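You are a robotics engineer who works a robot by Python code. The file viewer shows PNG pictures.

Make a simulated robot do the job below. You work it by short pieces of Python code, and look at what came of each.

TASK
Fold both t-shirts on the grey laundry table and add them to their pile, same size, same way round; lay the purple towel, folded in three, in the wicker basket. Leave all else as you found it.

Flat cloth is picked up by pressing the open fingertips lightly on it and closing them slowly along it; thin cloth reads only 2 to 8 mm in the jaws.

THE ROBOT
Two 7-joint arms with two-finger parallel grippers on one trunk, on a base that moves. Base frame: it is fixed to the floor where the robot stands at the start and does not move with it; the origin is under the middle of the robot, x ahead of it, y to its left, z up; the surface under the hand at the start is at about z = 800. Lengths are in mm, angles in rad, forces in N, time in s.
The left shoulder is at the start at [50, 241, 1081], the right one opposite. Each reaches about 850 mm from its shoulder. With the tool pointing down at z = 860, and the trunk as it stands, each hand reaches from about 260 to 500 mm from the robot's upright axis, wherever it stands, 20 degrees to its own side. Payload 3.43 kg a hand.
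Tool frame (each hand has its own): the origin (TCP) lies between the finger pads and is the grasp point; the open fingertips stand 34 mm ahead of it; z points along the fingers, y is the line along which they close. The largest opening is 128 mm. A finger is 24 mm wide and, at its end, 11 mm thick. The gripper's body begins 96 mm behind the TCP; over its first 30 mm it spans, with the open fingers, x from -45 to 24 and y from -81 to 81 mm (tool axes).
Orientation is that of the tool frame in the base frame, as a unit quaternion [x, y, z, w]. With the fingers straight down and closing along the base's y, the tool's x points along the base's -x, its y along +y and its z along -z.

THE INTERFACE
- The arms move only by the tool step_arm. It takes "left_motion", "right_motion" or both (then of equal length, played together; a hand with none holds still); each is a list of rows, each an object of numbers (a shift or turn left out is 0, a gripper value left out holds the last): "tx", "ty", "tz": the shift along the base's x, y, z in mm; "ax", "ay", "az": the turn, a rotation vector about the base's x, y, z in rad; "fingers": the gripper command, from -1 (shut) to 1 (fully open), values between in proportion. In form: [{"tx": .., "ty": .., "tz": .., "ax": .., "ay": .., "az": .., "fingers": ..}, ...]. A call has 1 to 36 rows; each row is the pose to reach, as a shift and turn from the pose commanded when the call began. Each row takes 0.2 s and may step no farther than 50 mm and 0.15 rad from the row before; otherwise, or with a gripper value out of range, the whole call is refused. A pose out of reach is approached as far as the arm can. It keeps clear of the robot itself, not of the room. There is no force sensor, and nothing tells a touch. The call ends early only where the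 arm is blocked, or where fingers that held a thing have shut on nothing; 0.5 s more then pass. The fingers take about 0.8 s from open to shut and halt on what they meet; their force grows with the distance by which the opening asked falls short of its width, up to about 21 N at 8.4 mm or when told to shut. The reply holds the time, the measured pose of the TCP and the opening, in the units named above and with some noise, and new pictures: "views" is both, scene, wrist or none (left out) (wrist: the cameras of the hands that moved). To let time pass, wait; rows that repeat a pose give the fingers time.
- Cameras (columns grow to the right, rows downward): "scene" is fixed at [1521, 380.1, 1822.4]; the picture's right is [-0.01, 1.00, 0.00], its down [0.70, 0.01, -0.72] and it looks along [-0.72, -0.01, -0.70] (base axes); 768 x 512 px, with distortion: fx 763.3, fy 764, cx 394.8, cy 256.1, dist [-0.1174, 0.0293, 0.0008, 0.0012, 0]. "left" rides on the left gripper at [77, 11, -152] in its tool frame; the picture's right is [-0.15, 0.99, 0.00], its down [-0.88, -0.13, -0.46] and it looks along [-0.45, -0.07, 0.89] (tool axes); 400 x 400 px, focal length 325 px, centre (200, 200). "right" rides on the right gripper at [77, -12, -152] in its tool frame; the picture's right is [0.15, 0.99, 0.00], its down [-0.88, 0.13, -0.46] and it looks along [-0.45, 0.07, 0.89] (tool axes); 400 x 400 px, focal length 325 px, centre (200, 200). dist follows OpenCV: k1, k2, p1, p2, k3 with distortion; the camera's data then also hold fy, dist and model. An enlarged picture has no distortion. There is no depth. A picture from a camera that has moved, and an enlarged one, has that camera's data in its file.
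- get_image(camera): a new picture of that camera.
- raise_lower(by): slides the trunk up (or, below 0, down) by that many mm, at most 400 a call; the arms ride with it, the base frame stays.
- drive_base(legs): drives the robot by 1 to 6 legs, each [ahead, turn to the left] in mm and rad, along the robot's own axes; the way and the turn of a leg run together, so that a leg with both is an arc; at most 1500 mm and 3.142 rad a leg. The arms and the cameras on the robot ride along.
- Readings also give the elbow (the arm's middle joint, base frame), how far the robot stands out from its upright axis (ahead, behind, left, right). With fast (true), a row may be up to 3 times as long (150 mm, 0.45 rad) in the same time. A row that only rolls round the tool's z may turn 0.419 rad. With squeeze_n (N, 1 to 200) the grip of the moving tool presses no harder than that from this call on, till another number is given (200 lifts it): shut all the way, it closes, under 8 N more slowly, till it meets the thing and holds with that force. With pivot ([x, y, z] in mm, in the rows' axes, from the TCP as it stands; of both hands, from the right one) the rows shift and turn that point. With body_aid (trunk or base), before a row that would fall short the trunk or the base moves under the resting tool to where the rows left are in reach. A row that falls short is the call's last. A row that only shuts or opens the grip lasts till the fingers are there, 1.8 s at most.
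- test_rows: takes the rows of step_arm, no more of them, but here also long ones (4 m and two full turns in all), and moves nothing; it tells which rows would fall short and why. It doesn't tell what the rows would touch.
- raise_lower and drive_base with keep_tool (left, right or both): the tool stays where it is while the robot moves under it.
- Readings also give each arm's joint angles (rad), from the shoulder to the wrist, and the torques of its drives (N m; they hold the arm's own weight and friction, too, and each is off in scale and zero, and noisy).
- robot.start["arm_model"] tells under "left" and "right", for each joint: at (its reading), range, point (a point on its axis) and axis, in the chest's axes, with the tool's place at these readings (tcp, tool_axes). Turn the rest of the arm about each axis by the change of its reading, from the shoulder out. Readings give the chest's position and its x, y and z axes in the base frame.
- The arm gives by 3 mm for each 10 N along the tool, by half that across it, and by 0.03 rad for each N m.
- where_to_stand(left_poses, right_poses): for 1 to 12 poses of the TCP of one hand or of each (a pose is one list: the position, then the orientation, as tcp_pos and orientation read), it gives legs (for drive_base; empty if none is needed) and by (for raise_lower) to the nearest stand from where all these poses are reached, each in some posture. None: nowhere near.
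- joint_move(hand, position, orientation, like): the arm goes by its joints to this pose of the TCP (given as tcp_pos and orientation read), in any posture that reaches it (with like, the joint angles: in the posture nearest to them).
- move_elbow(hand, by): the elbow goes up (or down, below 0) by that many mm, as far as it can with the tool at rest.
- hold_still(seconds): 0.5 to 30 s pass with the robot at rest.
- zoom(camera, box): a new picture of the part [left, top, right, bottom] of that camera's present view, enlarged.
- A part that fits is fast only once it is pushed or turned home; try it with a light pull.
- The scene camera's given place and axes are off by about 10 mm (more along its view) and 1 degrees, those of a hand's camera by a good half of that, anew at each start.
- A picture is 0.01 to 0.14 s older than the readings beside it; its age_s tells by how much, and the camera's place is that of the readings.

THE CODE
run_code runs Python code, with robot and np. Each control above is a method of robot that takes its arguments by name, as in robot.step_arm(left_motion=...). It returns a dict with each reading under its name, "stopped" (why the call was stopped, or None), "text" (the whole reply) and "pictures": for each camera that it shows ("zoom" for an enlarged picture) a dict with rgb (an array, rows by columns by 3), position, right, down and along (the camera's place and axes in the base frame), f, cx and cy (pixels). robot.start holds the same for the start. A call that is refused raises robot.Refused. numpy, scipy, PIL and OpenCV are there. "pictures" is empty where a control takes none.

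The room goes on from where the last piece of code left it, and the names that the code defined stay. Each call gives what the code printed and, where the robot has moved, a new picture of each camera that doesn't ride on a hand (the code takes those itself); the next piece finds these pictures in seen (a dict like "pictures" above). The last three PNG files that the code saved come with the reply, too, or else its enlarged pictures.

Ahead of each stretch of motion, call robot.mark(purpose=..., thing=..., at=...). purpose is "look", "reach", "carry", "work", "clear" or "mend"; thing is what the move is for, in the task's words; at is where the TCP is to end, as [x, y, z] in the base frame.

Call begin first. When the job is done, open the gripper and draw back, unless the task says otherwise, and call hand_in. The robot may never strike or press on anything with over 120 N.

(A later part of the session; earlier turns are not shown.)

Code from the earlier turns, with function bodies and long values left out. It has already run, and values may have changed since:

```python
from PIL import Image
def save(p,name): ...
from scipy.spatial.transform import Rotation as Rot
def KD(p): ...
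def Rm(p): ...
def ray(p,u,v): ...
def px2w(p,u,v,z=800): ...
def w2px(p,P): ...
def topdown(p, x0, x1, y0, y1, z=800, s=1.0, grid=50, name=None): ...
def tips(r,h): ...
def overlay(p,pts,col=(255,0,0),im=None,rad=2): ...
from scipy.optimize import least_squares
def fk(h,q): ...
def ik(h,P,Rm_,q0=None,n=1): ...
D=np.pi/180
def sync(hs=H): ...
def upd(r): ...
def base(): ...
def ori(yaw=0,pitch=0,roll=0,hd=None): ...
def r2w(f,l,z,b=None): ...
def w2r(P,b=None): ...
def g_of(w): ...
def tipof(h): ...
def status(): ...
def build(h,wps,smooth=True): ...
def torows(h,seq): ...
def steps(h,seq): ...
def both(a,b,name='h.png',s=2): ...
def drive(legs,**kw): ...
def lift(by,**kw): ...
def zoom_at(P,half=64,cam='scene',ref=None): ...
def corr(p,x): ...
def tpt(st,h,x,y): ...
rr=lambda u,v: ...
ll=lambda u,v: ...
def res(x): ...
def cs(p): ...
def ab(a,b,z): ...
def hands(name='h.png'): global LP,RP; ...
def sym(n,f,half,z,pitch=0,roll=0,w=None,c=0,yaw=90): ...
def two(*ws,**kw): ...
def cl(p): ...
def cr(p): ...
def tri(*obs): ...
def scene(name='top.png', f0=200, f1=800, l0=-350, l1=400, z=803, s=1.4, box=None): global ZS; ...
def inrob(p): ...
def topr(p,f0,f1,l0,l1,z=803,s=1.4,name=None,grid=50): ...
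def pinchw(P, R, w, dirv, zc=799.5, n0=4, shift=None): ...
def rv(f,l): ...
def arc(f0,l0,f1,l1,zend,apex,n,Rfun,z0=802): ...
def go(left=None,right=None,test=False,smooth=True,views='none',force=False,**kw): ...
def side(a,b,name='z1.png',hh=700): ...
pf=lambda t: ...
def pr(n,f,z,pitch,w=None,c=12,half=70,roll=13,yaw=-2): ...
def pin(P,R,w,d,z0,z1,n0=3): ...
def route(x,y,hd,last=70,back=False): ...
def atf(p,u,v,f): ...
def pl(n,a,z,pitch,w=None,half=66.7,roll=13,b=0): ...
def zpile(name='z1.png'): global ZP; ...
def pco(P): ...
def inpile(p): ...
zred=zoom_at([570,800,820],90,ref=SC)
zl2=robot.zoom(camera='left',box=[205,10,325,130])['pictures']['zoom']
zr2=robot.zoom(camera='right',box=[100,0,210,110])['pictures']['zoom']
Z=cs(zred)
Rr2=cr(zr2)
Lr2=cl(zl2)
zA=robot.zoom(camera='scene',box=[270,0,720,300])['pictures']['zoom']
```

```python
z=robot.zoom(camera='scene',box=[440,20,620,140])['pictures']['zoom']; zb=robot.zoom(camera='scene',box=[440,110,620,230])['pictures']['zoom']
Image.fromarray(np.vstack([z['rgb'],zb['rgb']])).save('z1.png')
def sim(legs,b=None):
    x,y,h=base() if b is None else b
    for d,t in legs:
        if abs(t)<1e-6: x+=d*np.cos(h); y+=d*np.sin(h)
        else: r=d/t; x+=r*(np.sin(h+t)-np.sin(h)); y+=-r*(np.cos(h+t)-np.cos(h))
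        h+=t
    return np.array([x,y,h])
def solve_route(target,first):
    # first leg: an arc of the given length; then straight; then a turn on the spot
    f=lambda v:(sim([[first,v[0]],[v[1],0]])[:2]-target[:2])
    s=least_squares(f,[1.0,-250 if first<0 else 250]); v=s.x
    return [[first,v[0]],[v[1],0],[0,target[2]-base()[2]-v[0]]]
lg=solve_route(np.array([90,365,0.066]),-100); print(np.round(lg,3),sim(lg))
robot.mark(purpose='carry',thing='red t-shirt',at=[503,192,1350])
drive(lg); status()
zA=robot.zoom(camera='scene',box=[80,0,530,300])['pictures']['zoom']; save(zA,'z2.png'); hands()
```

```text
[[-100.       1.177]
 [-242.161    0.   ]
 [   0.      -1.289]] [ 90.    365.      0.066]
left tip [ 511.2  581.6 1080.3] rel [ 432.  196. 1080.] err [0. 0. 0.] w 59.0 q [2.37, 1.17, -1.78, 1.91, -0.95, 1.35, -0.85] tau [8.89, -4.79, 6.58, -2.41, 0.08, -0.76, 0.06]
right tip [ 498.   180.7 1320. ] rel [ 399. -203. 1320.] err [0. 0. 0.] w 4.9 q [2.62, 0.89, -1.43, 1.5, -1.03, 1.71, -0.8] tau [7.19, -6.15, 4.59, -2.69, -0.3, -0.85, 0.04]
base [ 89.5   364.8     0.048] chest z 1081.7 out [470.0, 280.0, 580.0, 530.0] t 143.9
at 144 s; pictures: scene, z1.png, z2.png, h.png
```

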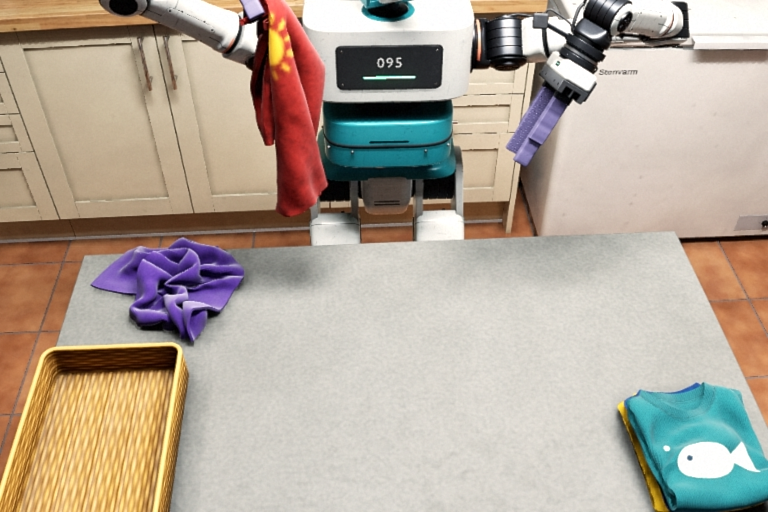

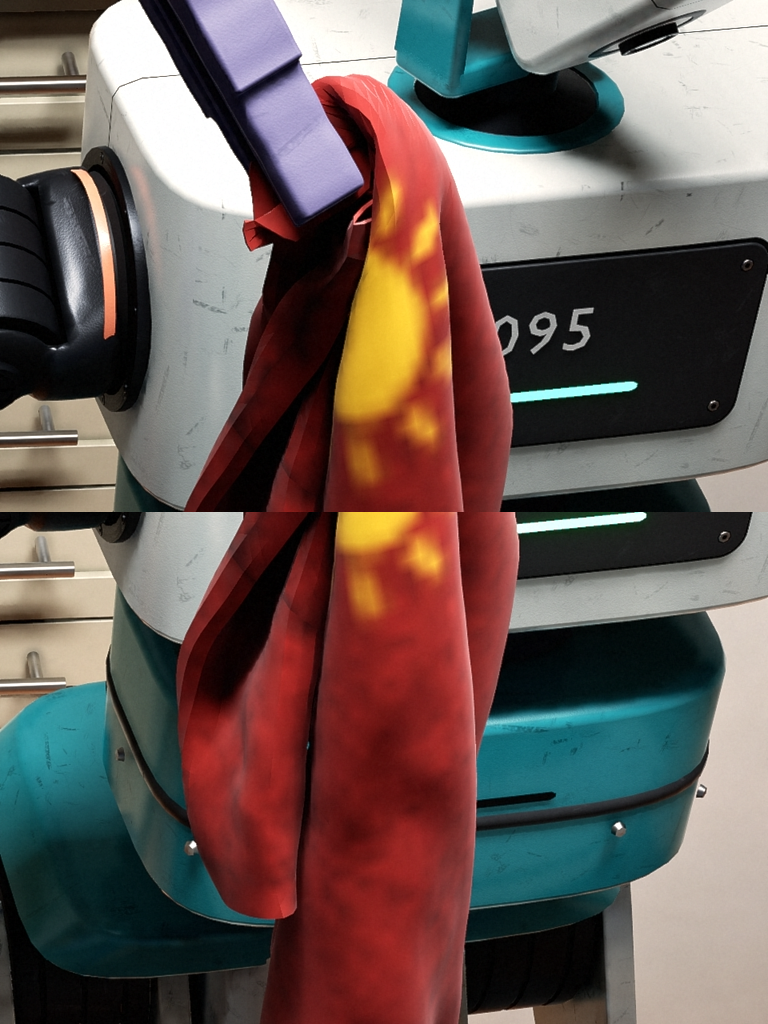

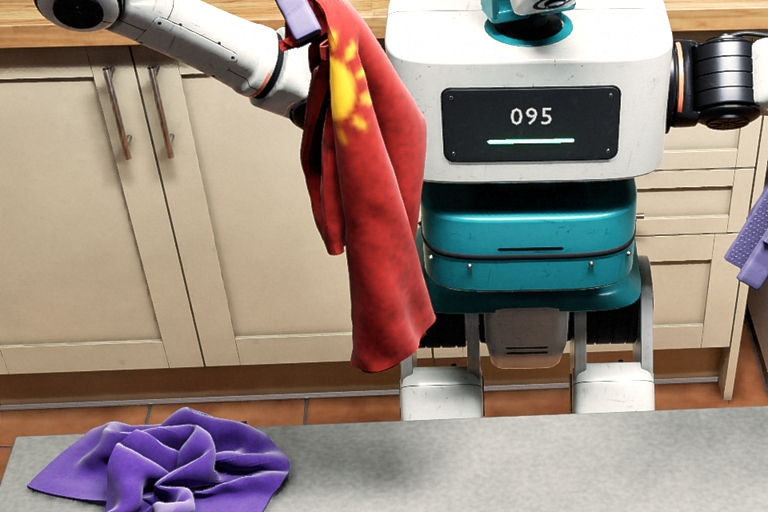

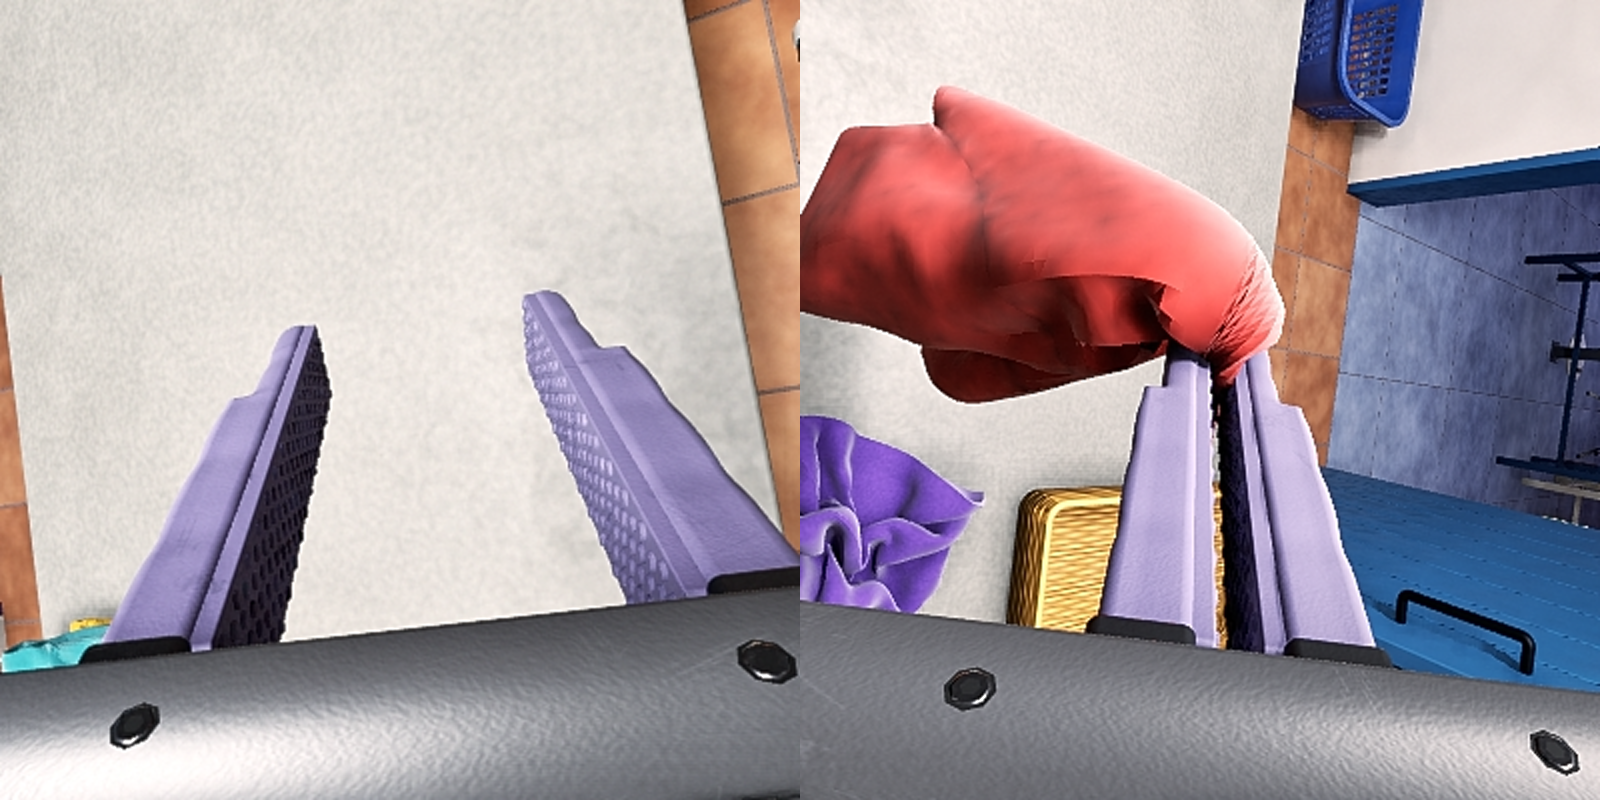

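```python
robot.mark(purpose='reach',thing='red t-shirt',at=r2w(390,205,1245).round().tolist())
go(right=[(8,r2w(470,-100,1290),ori(-90,35,25),None)],left=[(8,r2w(400,170,1245),ori(90,10,-82),60)]); status()
zA=robot.zoom(camera='scene',box=[200,20,560,260])['pictures']['zoom']; save(zA,'z2.png'); hands()
```

```text
left tip [ 481.   553.9 1245.4] rel [ 400.  170. 1245.] err [0.2 0.1 0.5] w 59.0 q [2.13, 1.27, -1.61, 1.65, -0.13, 1.24, -1.18] tau [8.07, -4.99, 6.61, -1.14, 0.84, -0.67, 0.04]
right tip [ 563.6  286.8 1289.4] rel [ 470. -101. 1289.] err [-0.2 -0.8 -0.7] w 4.9 q [2.47, 0.62, -1.47, 1.38, -1.08, 1.55, -0.73] tau [10.71, -2.45, 5.8, -2.34, -0.27, -0.91, 0.06]
base [ 89.5   364.8     0.048] chest z 1082.7 out [490.0, 280.0, 590.0, 470.0] t 146.6
at 147 s; pictures: scene, z2.png, h.png
```

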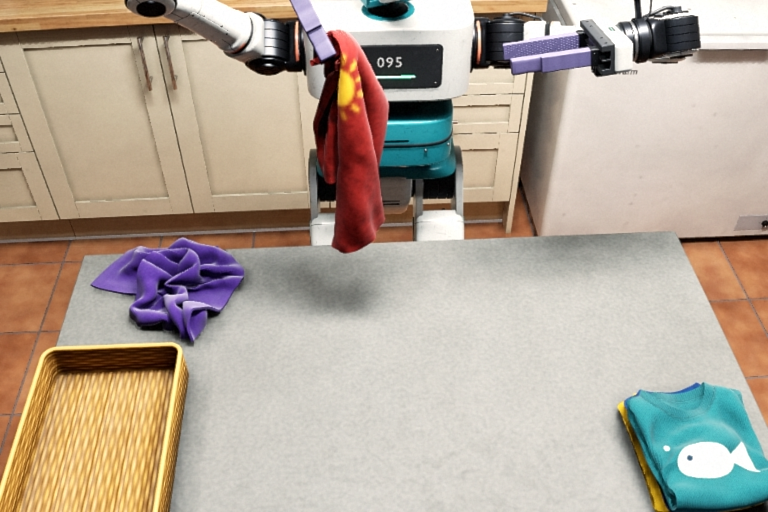

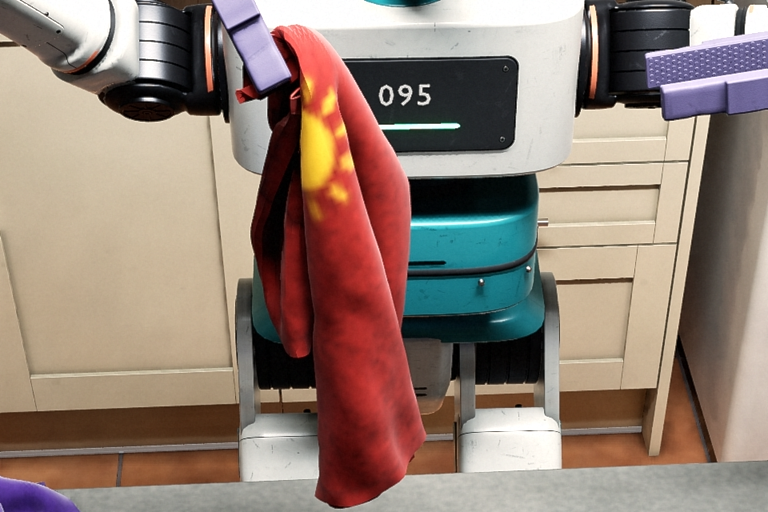

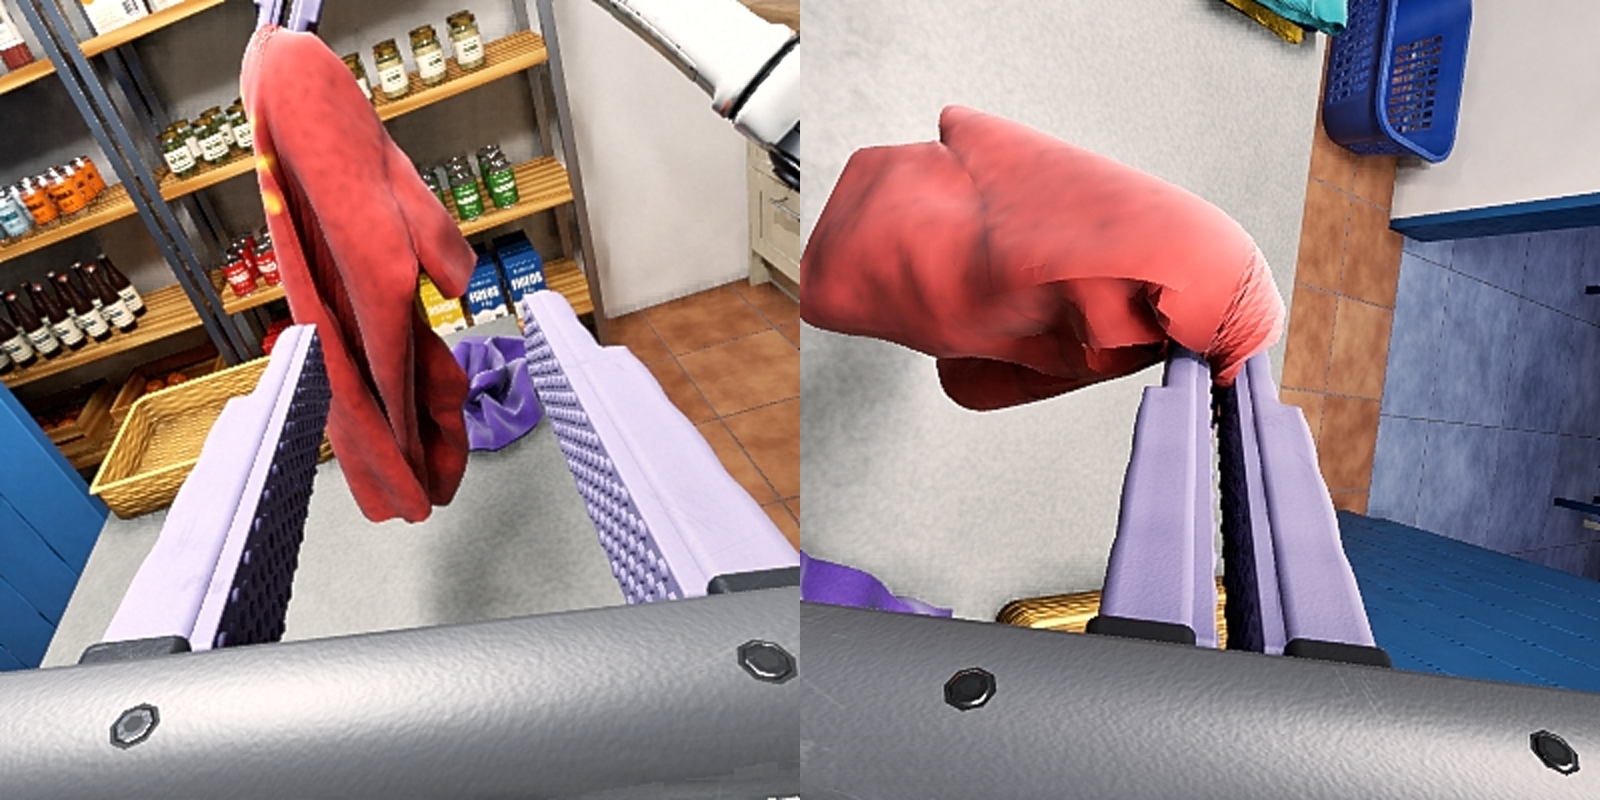

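```python
zl=robot.zoom(camera='left',box=[100,0,260,160])['pictures']['zoom']; zr=robot.zoom(camera='right',box=[0,20,250,270])['pictures']['zoom']; both(zl,zr,'z1.png',2)
ZL,ZR,ZA=cl(zl),cr(zr),cs(zA)
for n,obs in dict(armpit=[(cl(LP),ll(418,268)),(cr(RP),rr(940,141))],cuffa=[(cl(LP),ll(477,255)),(cr(RP),rr(800,250))],cuffb=[(cl(LP),ll(455,298)),(cr(RP),rr(852,150))],seam=[(cl(LP),ll(385,135)),(cr(RP),rr(987,255))],seamm=[(cl(LP),ll(392,190)),(cr(RP),rr(980,205))]).items():
    P,e=tri(*obs); print(n,w2r(P).round(),e)
```

```text
armpit [ 412.  -30. 1183.] [np.float64(0.4), np.float64(0.4)]
cuffa [ 375.  -77. 1158.] [np.float64(0.0), np.float64(0.0)]
cuffb [ 392.  -35. 1153.] [np.float64(3.7), np.float64(3.7)]
seam [ 410.  -77. 1251.] [np.float64(1.5), np.float64(1.5)]
seamm [ 415.  -57. 1224.] [np.float64(1.4), np.float64(1.4)]
at 149 s; pictures: z1.png
```

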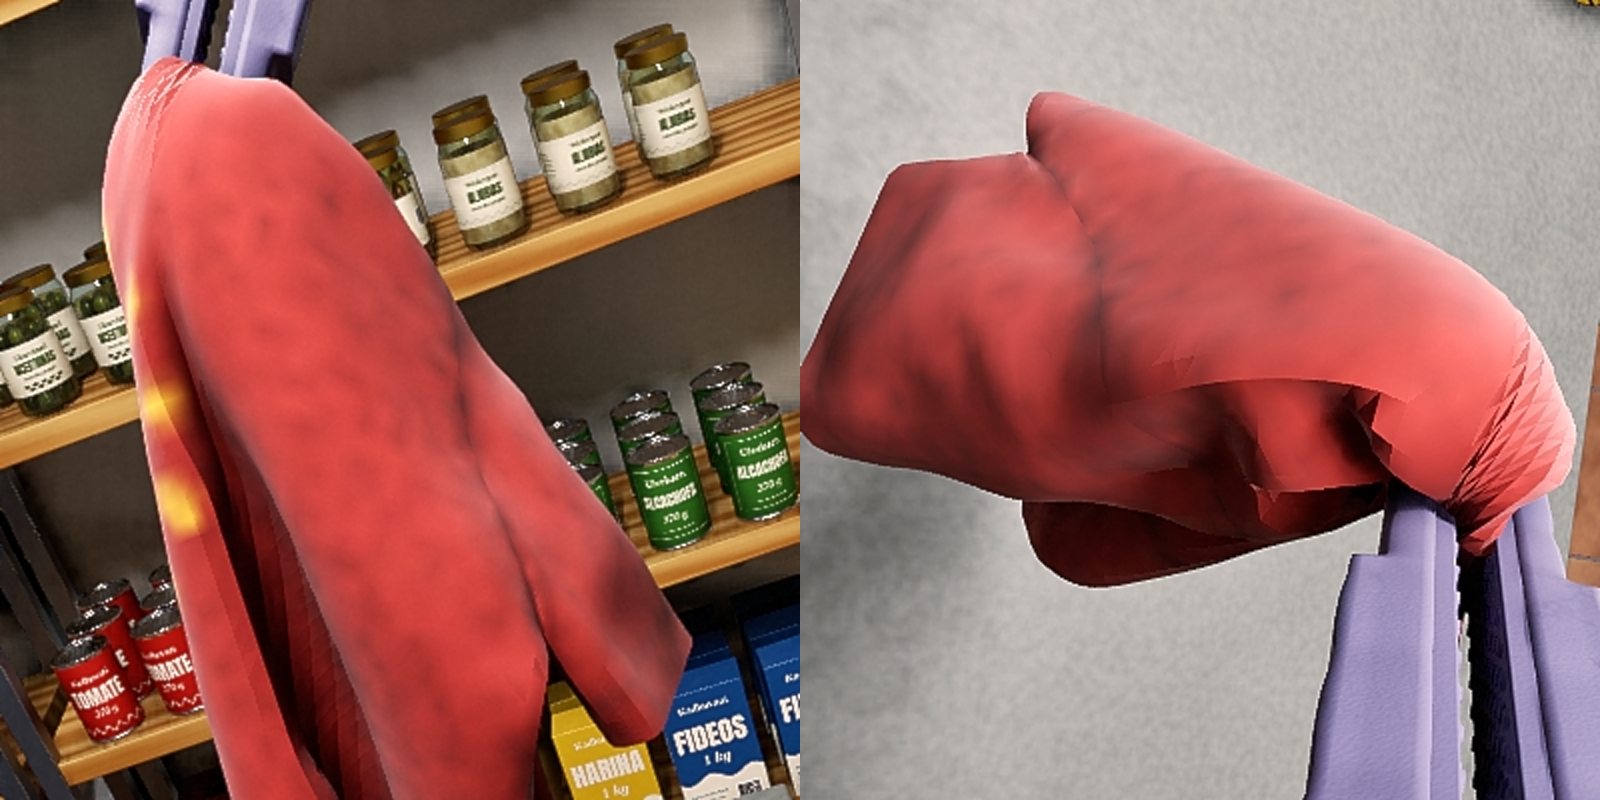

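```python
robot.mark(purpose='work',thing='red t-shirt',at=r2w(440,-60,1300).round().tolist())
Rw=[(8,r2w(455,-85,1280),ori(-160,26,18),None),(8,r2w(440,-70,1270),ori(-235,18,12),None)]
Lw=[(16,r2w(420,150,1210),Rot.from_euler('z',15*D)*ori(90,0,-82),50)]
go(right=Rw,left=Lw); robot.hold_still(seconds=1.0); status()
zA=robot.zoom(camera='scene',box=[230,20,530,220])['pictures']['zoom']; save(zA,'z2.png'); hands()
```

```text
left tip [ 502.1  534.3 1210.2] rel [ 420.  150. 1210.] err [ 0.3 -0.4  0.3] w 50.1 q [2.15, 1.39, -1.65, 1.92, -0.3, 0.9, -0.88] tau [7.73, -4.55, 6.95, -1.78, 0.61, -0.74, 0.04]
right tip [ 532.4  315.7 1270. ] rel [ 440.  -70. 1270.] err [ 0.2 -0.2  0.1] w 4.7 q [2.7, 0.26, -1.93, 1.02, -0.68, 1.74, 1.73] tau [9.68, -0.08, 4.48, -4.27, -0.16, -0.36, -0.04]
base [ 89.5   364.8     0.048] chest z 1081.4 out [470.0, 280.0, 600.0, 380.0] t 153.5
at 155 s; pictures: scene, z2.png, h.png
```

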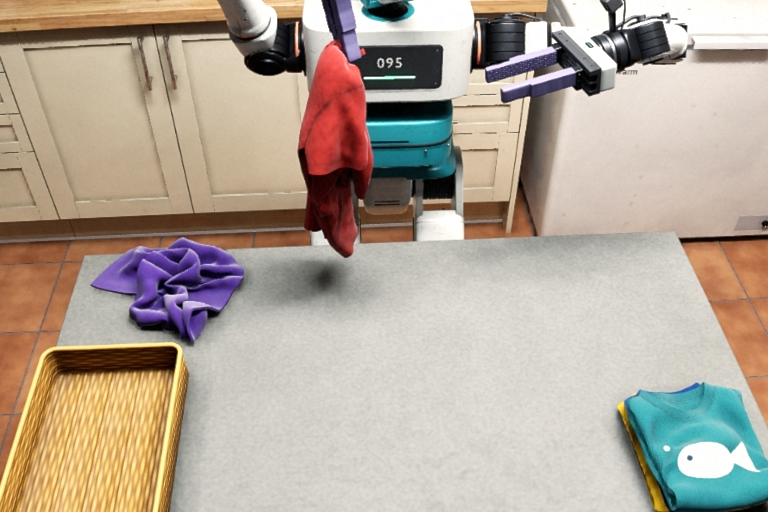

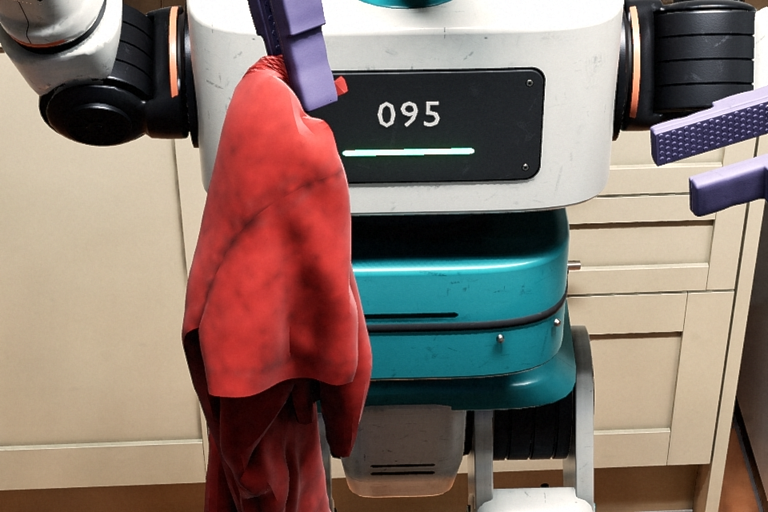

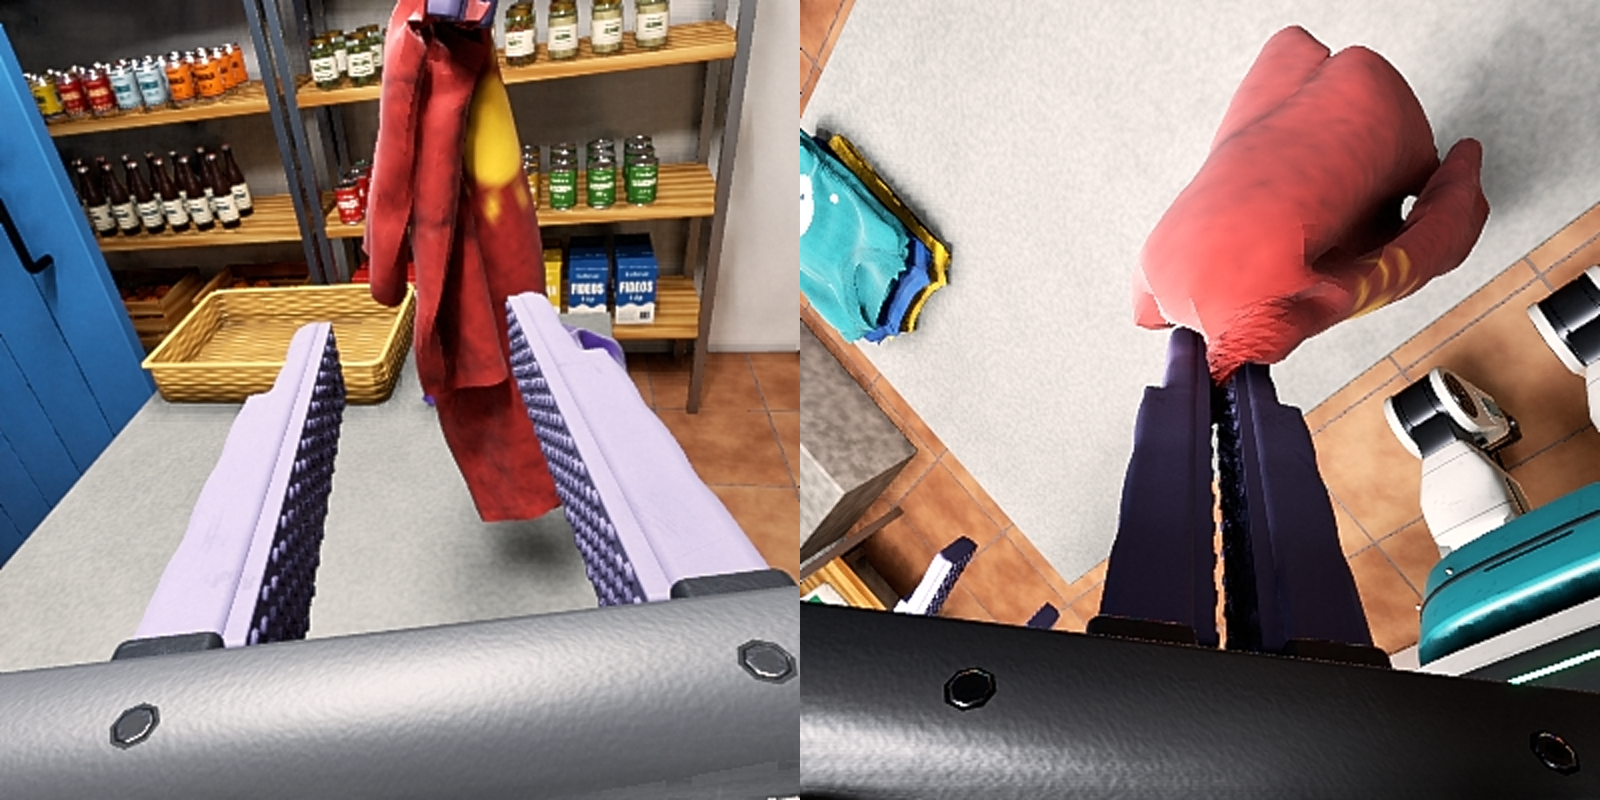

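```python
zl=robot.zoom(camera='left',box=[135,0,295,160])['pictures']['zoom']; zl2=robot.zoom(camera='left',box=[175,0,255,80])['pictures']['zoom']; both(zl,zl2,'z1.png',2)
zA=robot.zoom(camera='scene',box=[260,35,410,135])['pictures']['zoom']; zB=robot.zoom(camera='scene',box=[260,115,410,215])['pictures']['zoom']
Image.fromarray(np.vstack([zA['rgb'],zB['rgb']])).save('z2.png')
```

```text
at 156 s; pictures: z1.png, z2.png
```

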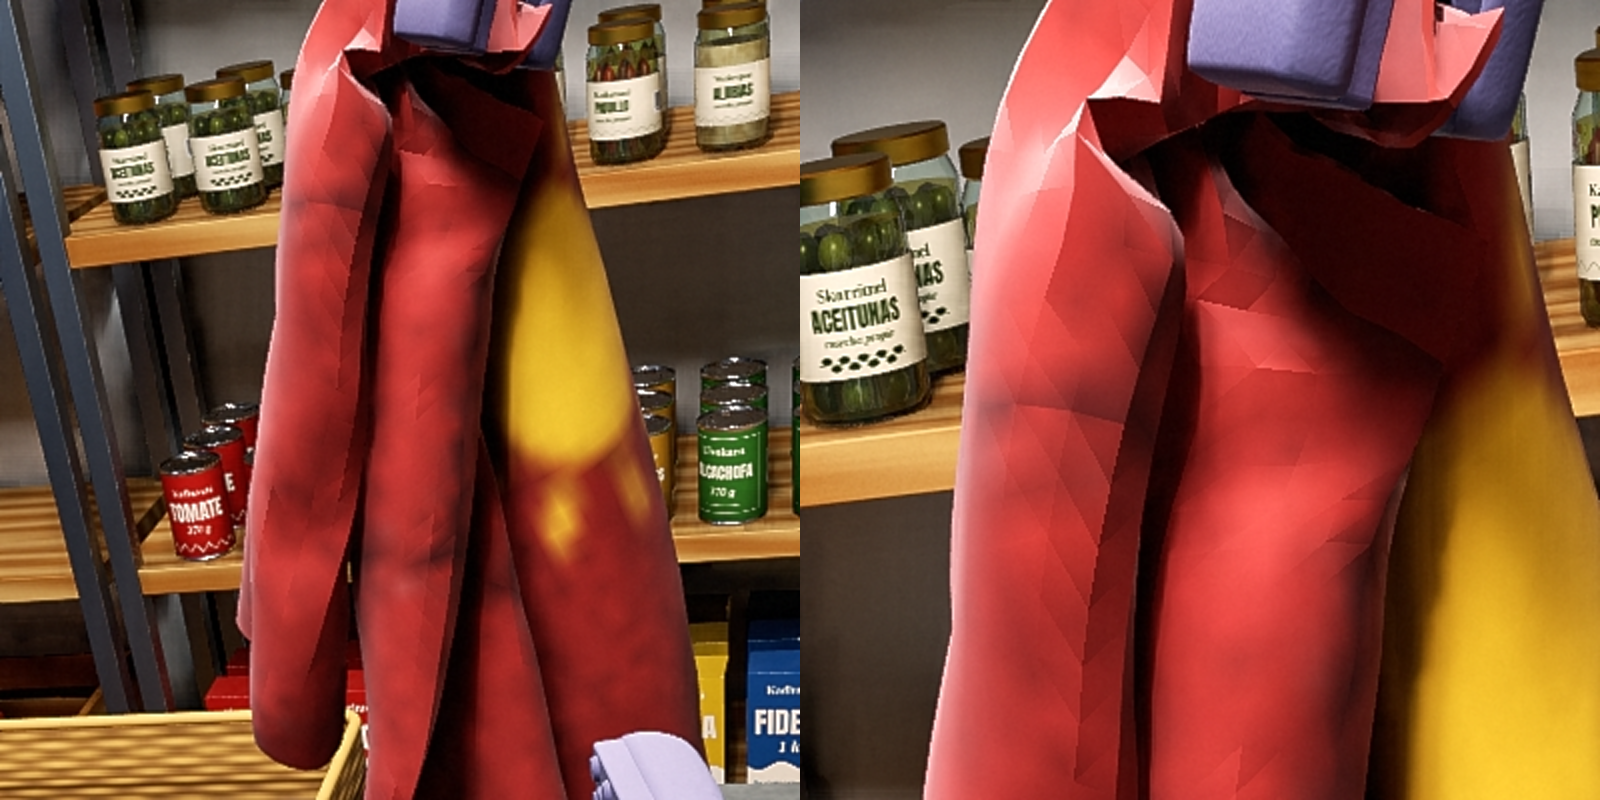

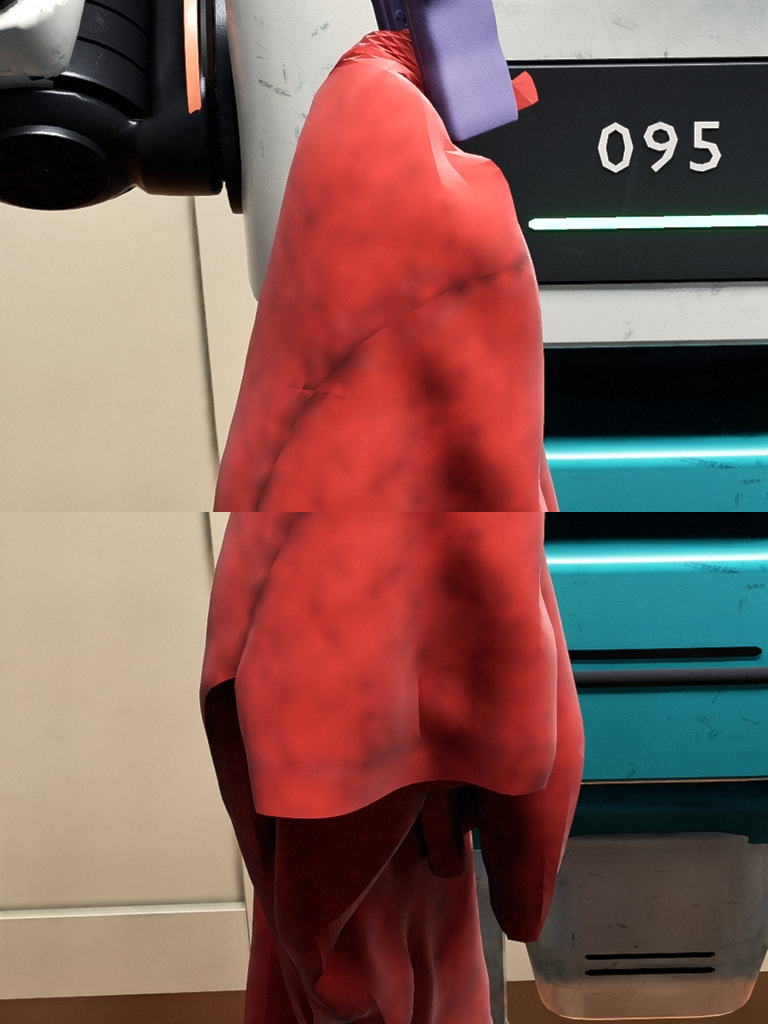

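```python
ZL1,ZL2,ZA,ZB=cl(zl),cl(zl2),cs(zA),cs(zB)
def trr(n,*obs):
    P,e=tri(*obs); print(n,w2r(P).round(),e); return P
trr('seam',(ZL2,rr(1060,405)),(ZA,(528,262)))
trr('seam2',(ZL2,rr(985,408)),(ZA,(470,282)))
trr('c1',(ZL2,rr(1085,135)),(ZA,(440,183)))
trr('c2',(ZL2,rr(1170,212)),(ZA,(497,165)))
trr('cuff',(ZL1,ll(300,765)),(ZB,(545,276)))
trr('cuffR',(cl(LP),ll(437,400)),(ZB,(525,428)))
q=inrob(ZL2); print('cam',q['position'].round())
def atl(p,u,v,l):
    r=ray(p,u,v); o=np.array(p['position']); return o+r*(l-o[1])/r[1]
for n,uv in dict(left=(965,410),crev=(1160,430),r2=(1400,480),crevlow=(1140,700),crevhi=(1185,300)).items(): print(n,[atl(q,*rr(*uv),l).round().tolist() for l in (-50,-65,-80)])
```

```text
seam [ 470.  -54. 1246.] [np.float64(2.5), np.float64(2.5)]
seam2 [ 482.  -70. 1246.] [np.float64(0.9), np.float64(0.9)]
c1 [ 469.  -78. 1270.] [np.float64(0.5), np.float64(0.5)]
c2 [ 456.  -61. 1265.] [np.float64(1.5), np.float64(1.5)]
cuff [ 498.  -53. 1116.] [np.float64(2.3), np.float64(2.3)]
cuffR [ 477.  -59. 1037.] [np.float64(0.9), np.float64(0.9)]
cam [ 373.  307. 1310.]
left [[478.0, -50.0, 1250.0], [483.0, -65.0, 1247.0], [487.0, -80.0, 1245.0]]
crev [[458.0, -50.0, 1246.0], [461.0, -65.0, 1243.0], [465.0, -80.0, 1240.0]]
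r2 [[433.0, -50.0, 1239.0], [436.0, -65.0, 1236.0], [438.0, -80.0, 1233.0]]
crevlow [[463.0, -50.0, 1219.0], [467.0, -65.0, 1216.0], [471.0, -80.0, 1212.0]]
crevhi [[454.0, -50.0, 1257.0], [457.0, -65.0, 1255.0], [460.0, -80.0, 1253.0]]
at 156 s; pictures: none, as the robot has not moved
```

```python
RL=Rot.from_euler('z',15*D)*ori(90,0,-84)
robot.mark(purpose='reach',thing='red t-shirt',at=r2w(478,-42,1243).round().tolist())
go(left=[(6,r2w(469,-8,1244),RL,44),(5,r2w(486.5,-76,1238),RL,None)]); status(); hands()
zA=robot.zoom(camera='scene',box=[280,20,460,140])['pictures']['zoom']; save(zA,'z2.png')
```

```text
left tip [ 578.6  311.8 1237.5] rel [ 486.  -76. 1238.] err [-0.5 -0.4 -0.4] w 43.9 q [2.14, 0.73, -1.71, 1.78, -0.33, 0.36, -0.77] tau [12.02, -0.72, 7.31, -2.78, 0.13, -0.95, 0.13]
right tip [ 532.4  316.1 1270. ] rel [ 440.  -70. 1270.] err [0.2 0.2 0.1] w 4.7 q [2.7, 0.26, -1.93, 1.03, -0.68, 1.74, 1.73] tau [10.04, 0.42, 4.18, -3.92, -0.14, -0.47, -0.03]
base [ 89.5   364.8     0.048] chest z 1082.6 out [520.0, 280.0, 500.0, 380.0] t 159.1
at 160 s; pictures: scene, h.png, z2.png
```

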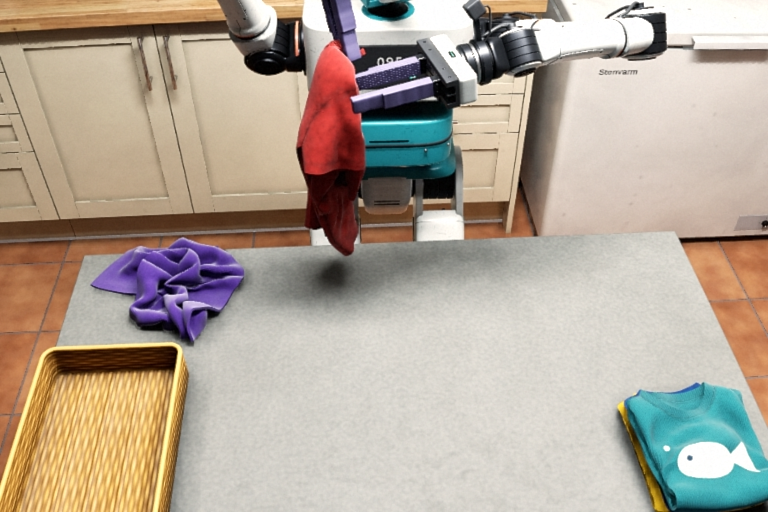

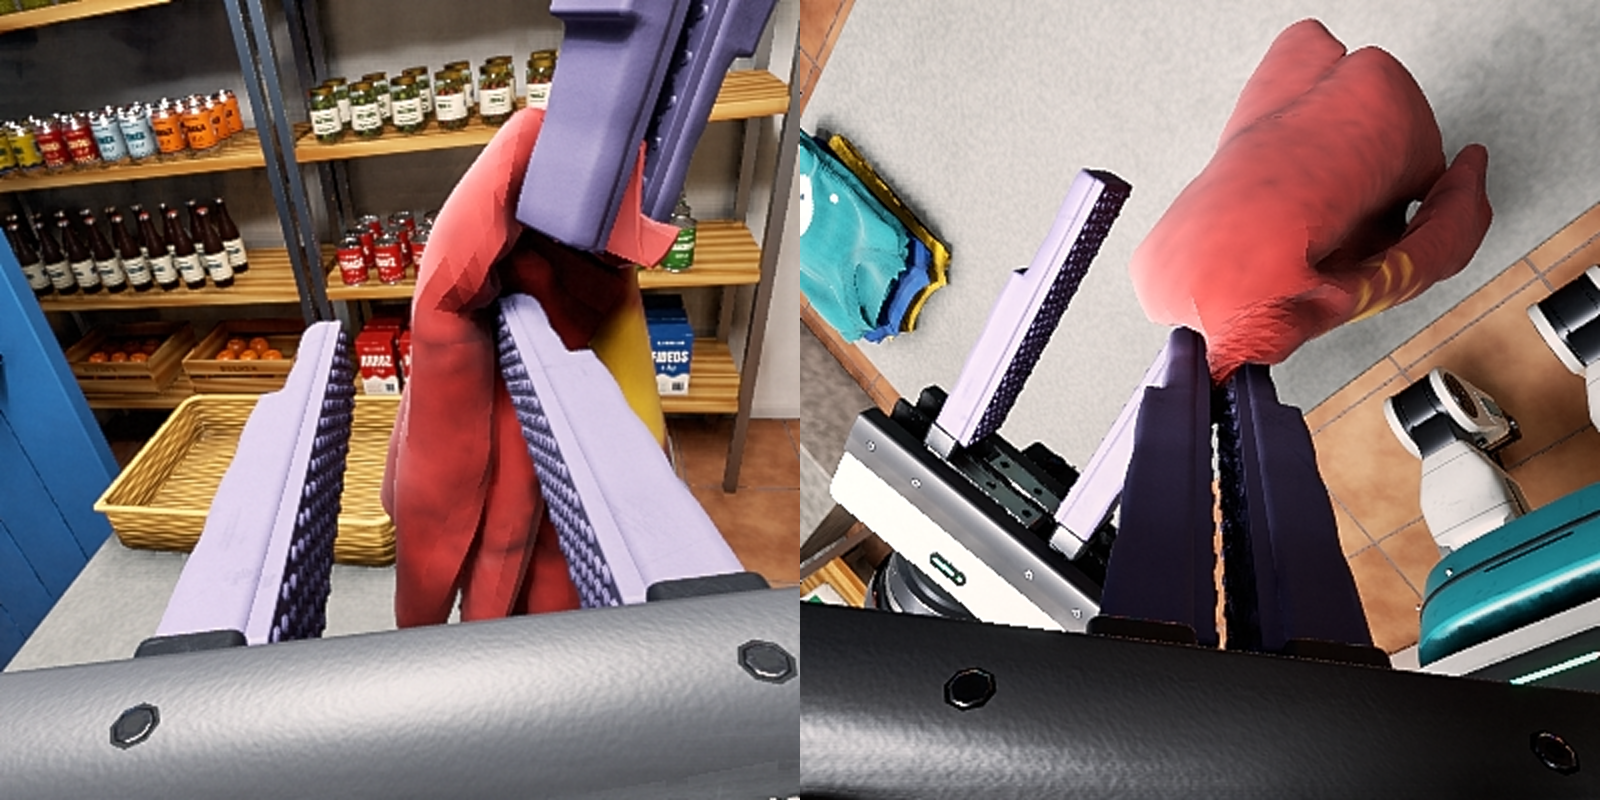

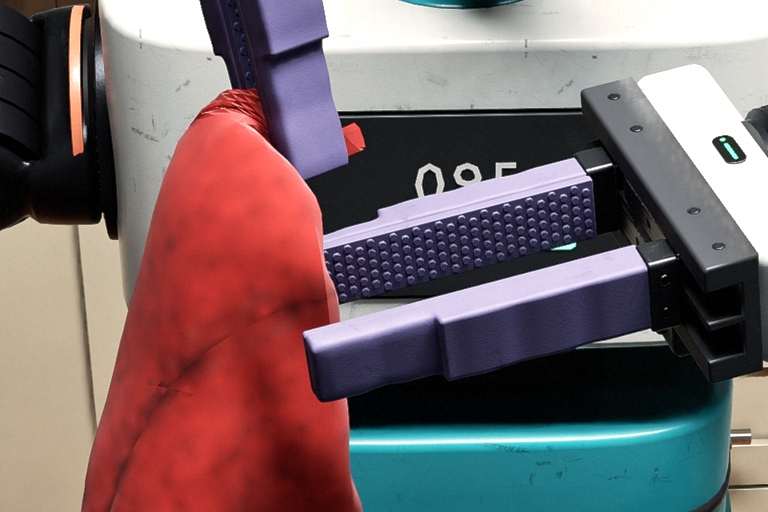

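```python
go(left=[(3,r2w(485,-93,1236),RL,None),(6,r2w(478,-95,1236),RL,0),(2,None,None,None)],smooth=False); status(); hands()
zA=robot.zoom(camera='scene',box=[280,20,460,140])['pictures']['zoom']; save(zA,'z2.png')
```

```text
left tip [ 571.1  293.1 1235.8] rel [ 478.  -95. 1236.] err [-0.4  0.3 -0.2] w 3.2 q [2.17, 0.69, -1.73, 1.8, -0.34, 0.3, -0.74] tau [11.84, -0.95, 7.77, -3.01, 0.16, -0.86, 0.06]
right tip [ 532.5  315.9 1270. ] rel [ 440.  -70. 1270.] err [ 0.3 -0.   0.1] w 4.7 q [2.7, 0.26, -1.93, 1.03, -0.68, 1.74, 1.73] tau [10.16, 0.13, 3.98, -3.8, -0.13, -0.44, -0.02]
base [ 89.5   364.8     0.048] chest z 1082.6 out [510.0, 280.0, 490.0, 380.0] t 162.3
at 163 s; pictures: scene, h.png, z2.png
```

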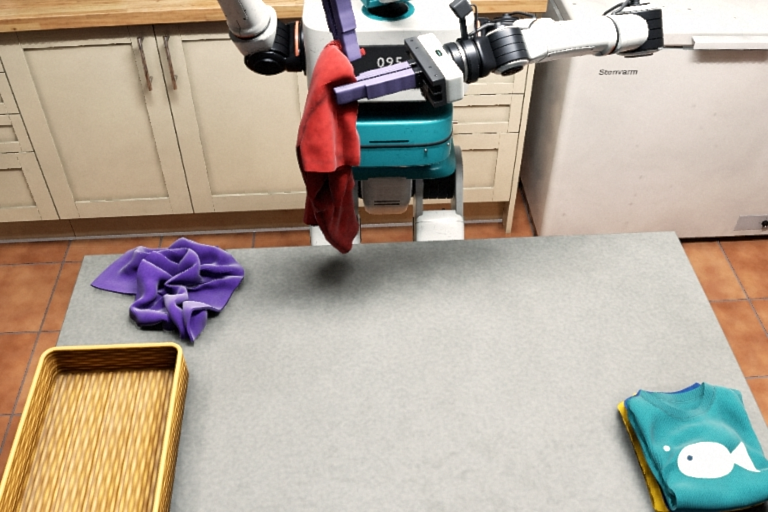

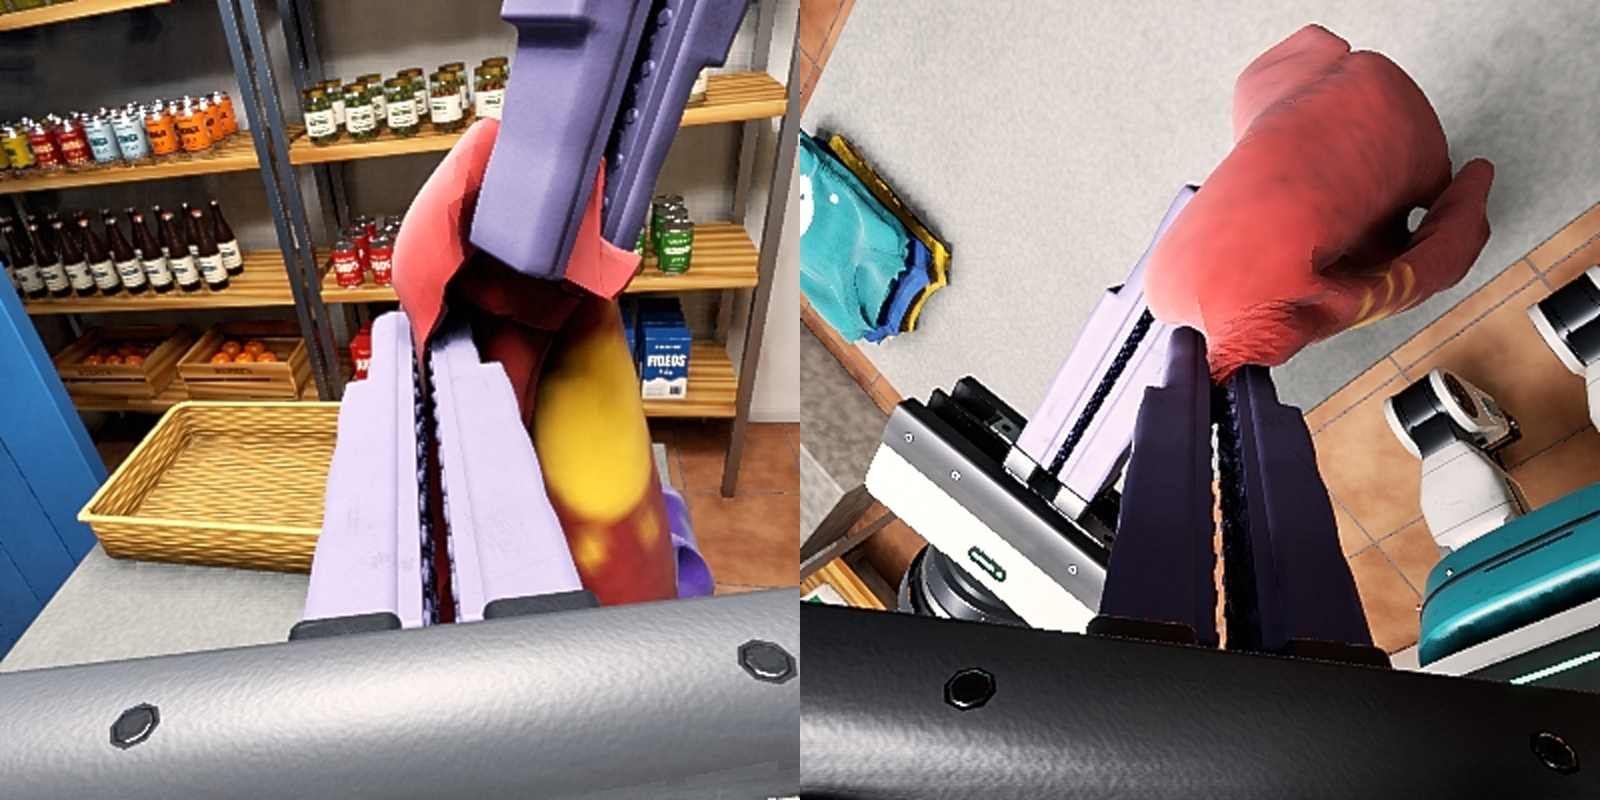

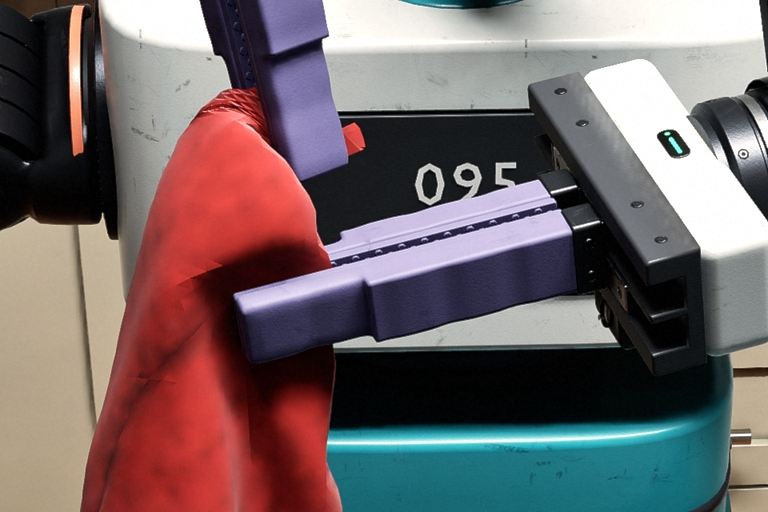

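```python
robot.mark(purpose='reach',thing='red t-shirt',at=r2w(430,-250,1130).round().tolist())
Rw=[(4,r2w(440,-70,1274),None,36),(4,r2w(425,-130,1320),ori(-215,20,22),44),(8,r2w(420,-230,1260),ori(-150,15,55),None),(8,r2w(440,-215,1120),ori(-90,5,82),50)]
Lw=[(4,None,None,None),(4,r2w(478,-50,1236),Rot.from_euler('z',10*D)*ori(90,0,-75),None),(8,r2w(460,50,1280),ori(90,20,-35),None),(8,r2w(450,70,1295),ori(90,25,-15),None)]
go(right=Rw,left=Lw); status()
zA=robot.zoom(camera='scene',box=[260,10,620,250])['pictures']['zoom']; save(zA,'z2.png'); hands()
```

```text
left tip [ 535.2  456.3 1295.7] rel [ 450.   70. 1296.] err [-0.3 -0.   0.7] w 3.2 q [2.74, 0.31, -1.91, 1.06, -0.73, 1.66, -0.81] tau [8.52, 0.87, 3.43, -4.2, -0.21, -0.79, 0.02]
right tip [ 539.1  171.1 1119.5] rel [ 440. -215. 1119.] err [-0.3 -0.1 -0.6] w 48.9 q [1.71, 1.3, -1.52, 1.55, -0.15, 1.34, -1.42] tau [10.52, -1.71, 7.7, 0.26, 0.92, -0.3, 0.02]
base [ 89.5   364.8     0.048] chest z 1081.9 out [510.0, 280.0, 390.0, 590.0] t 174.7
at 175 s; pictures: scene, z2.png, h.png
```

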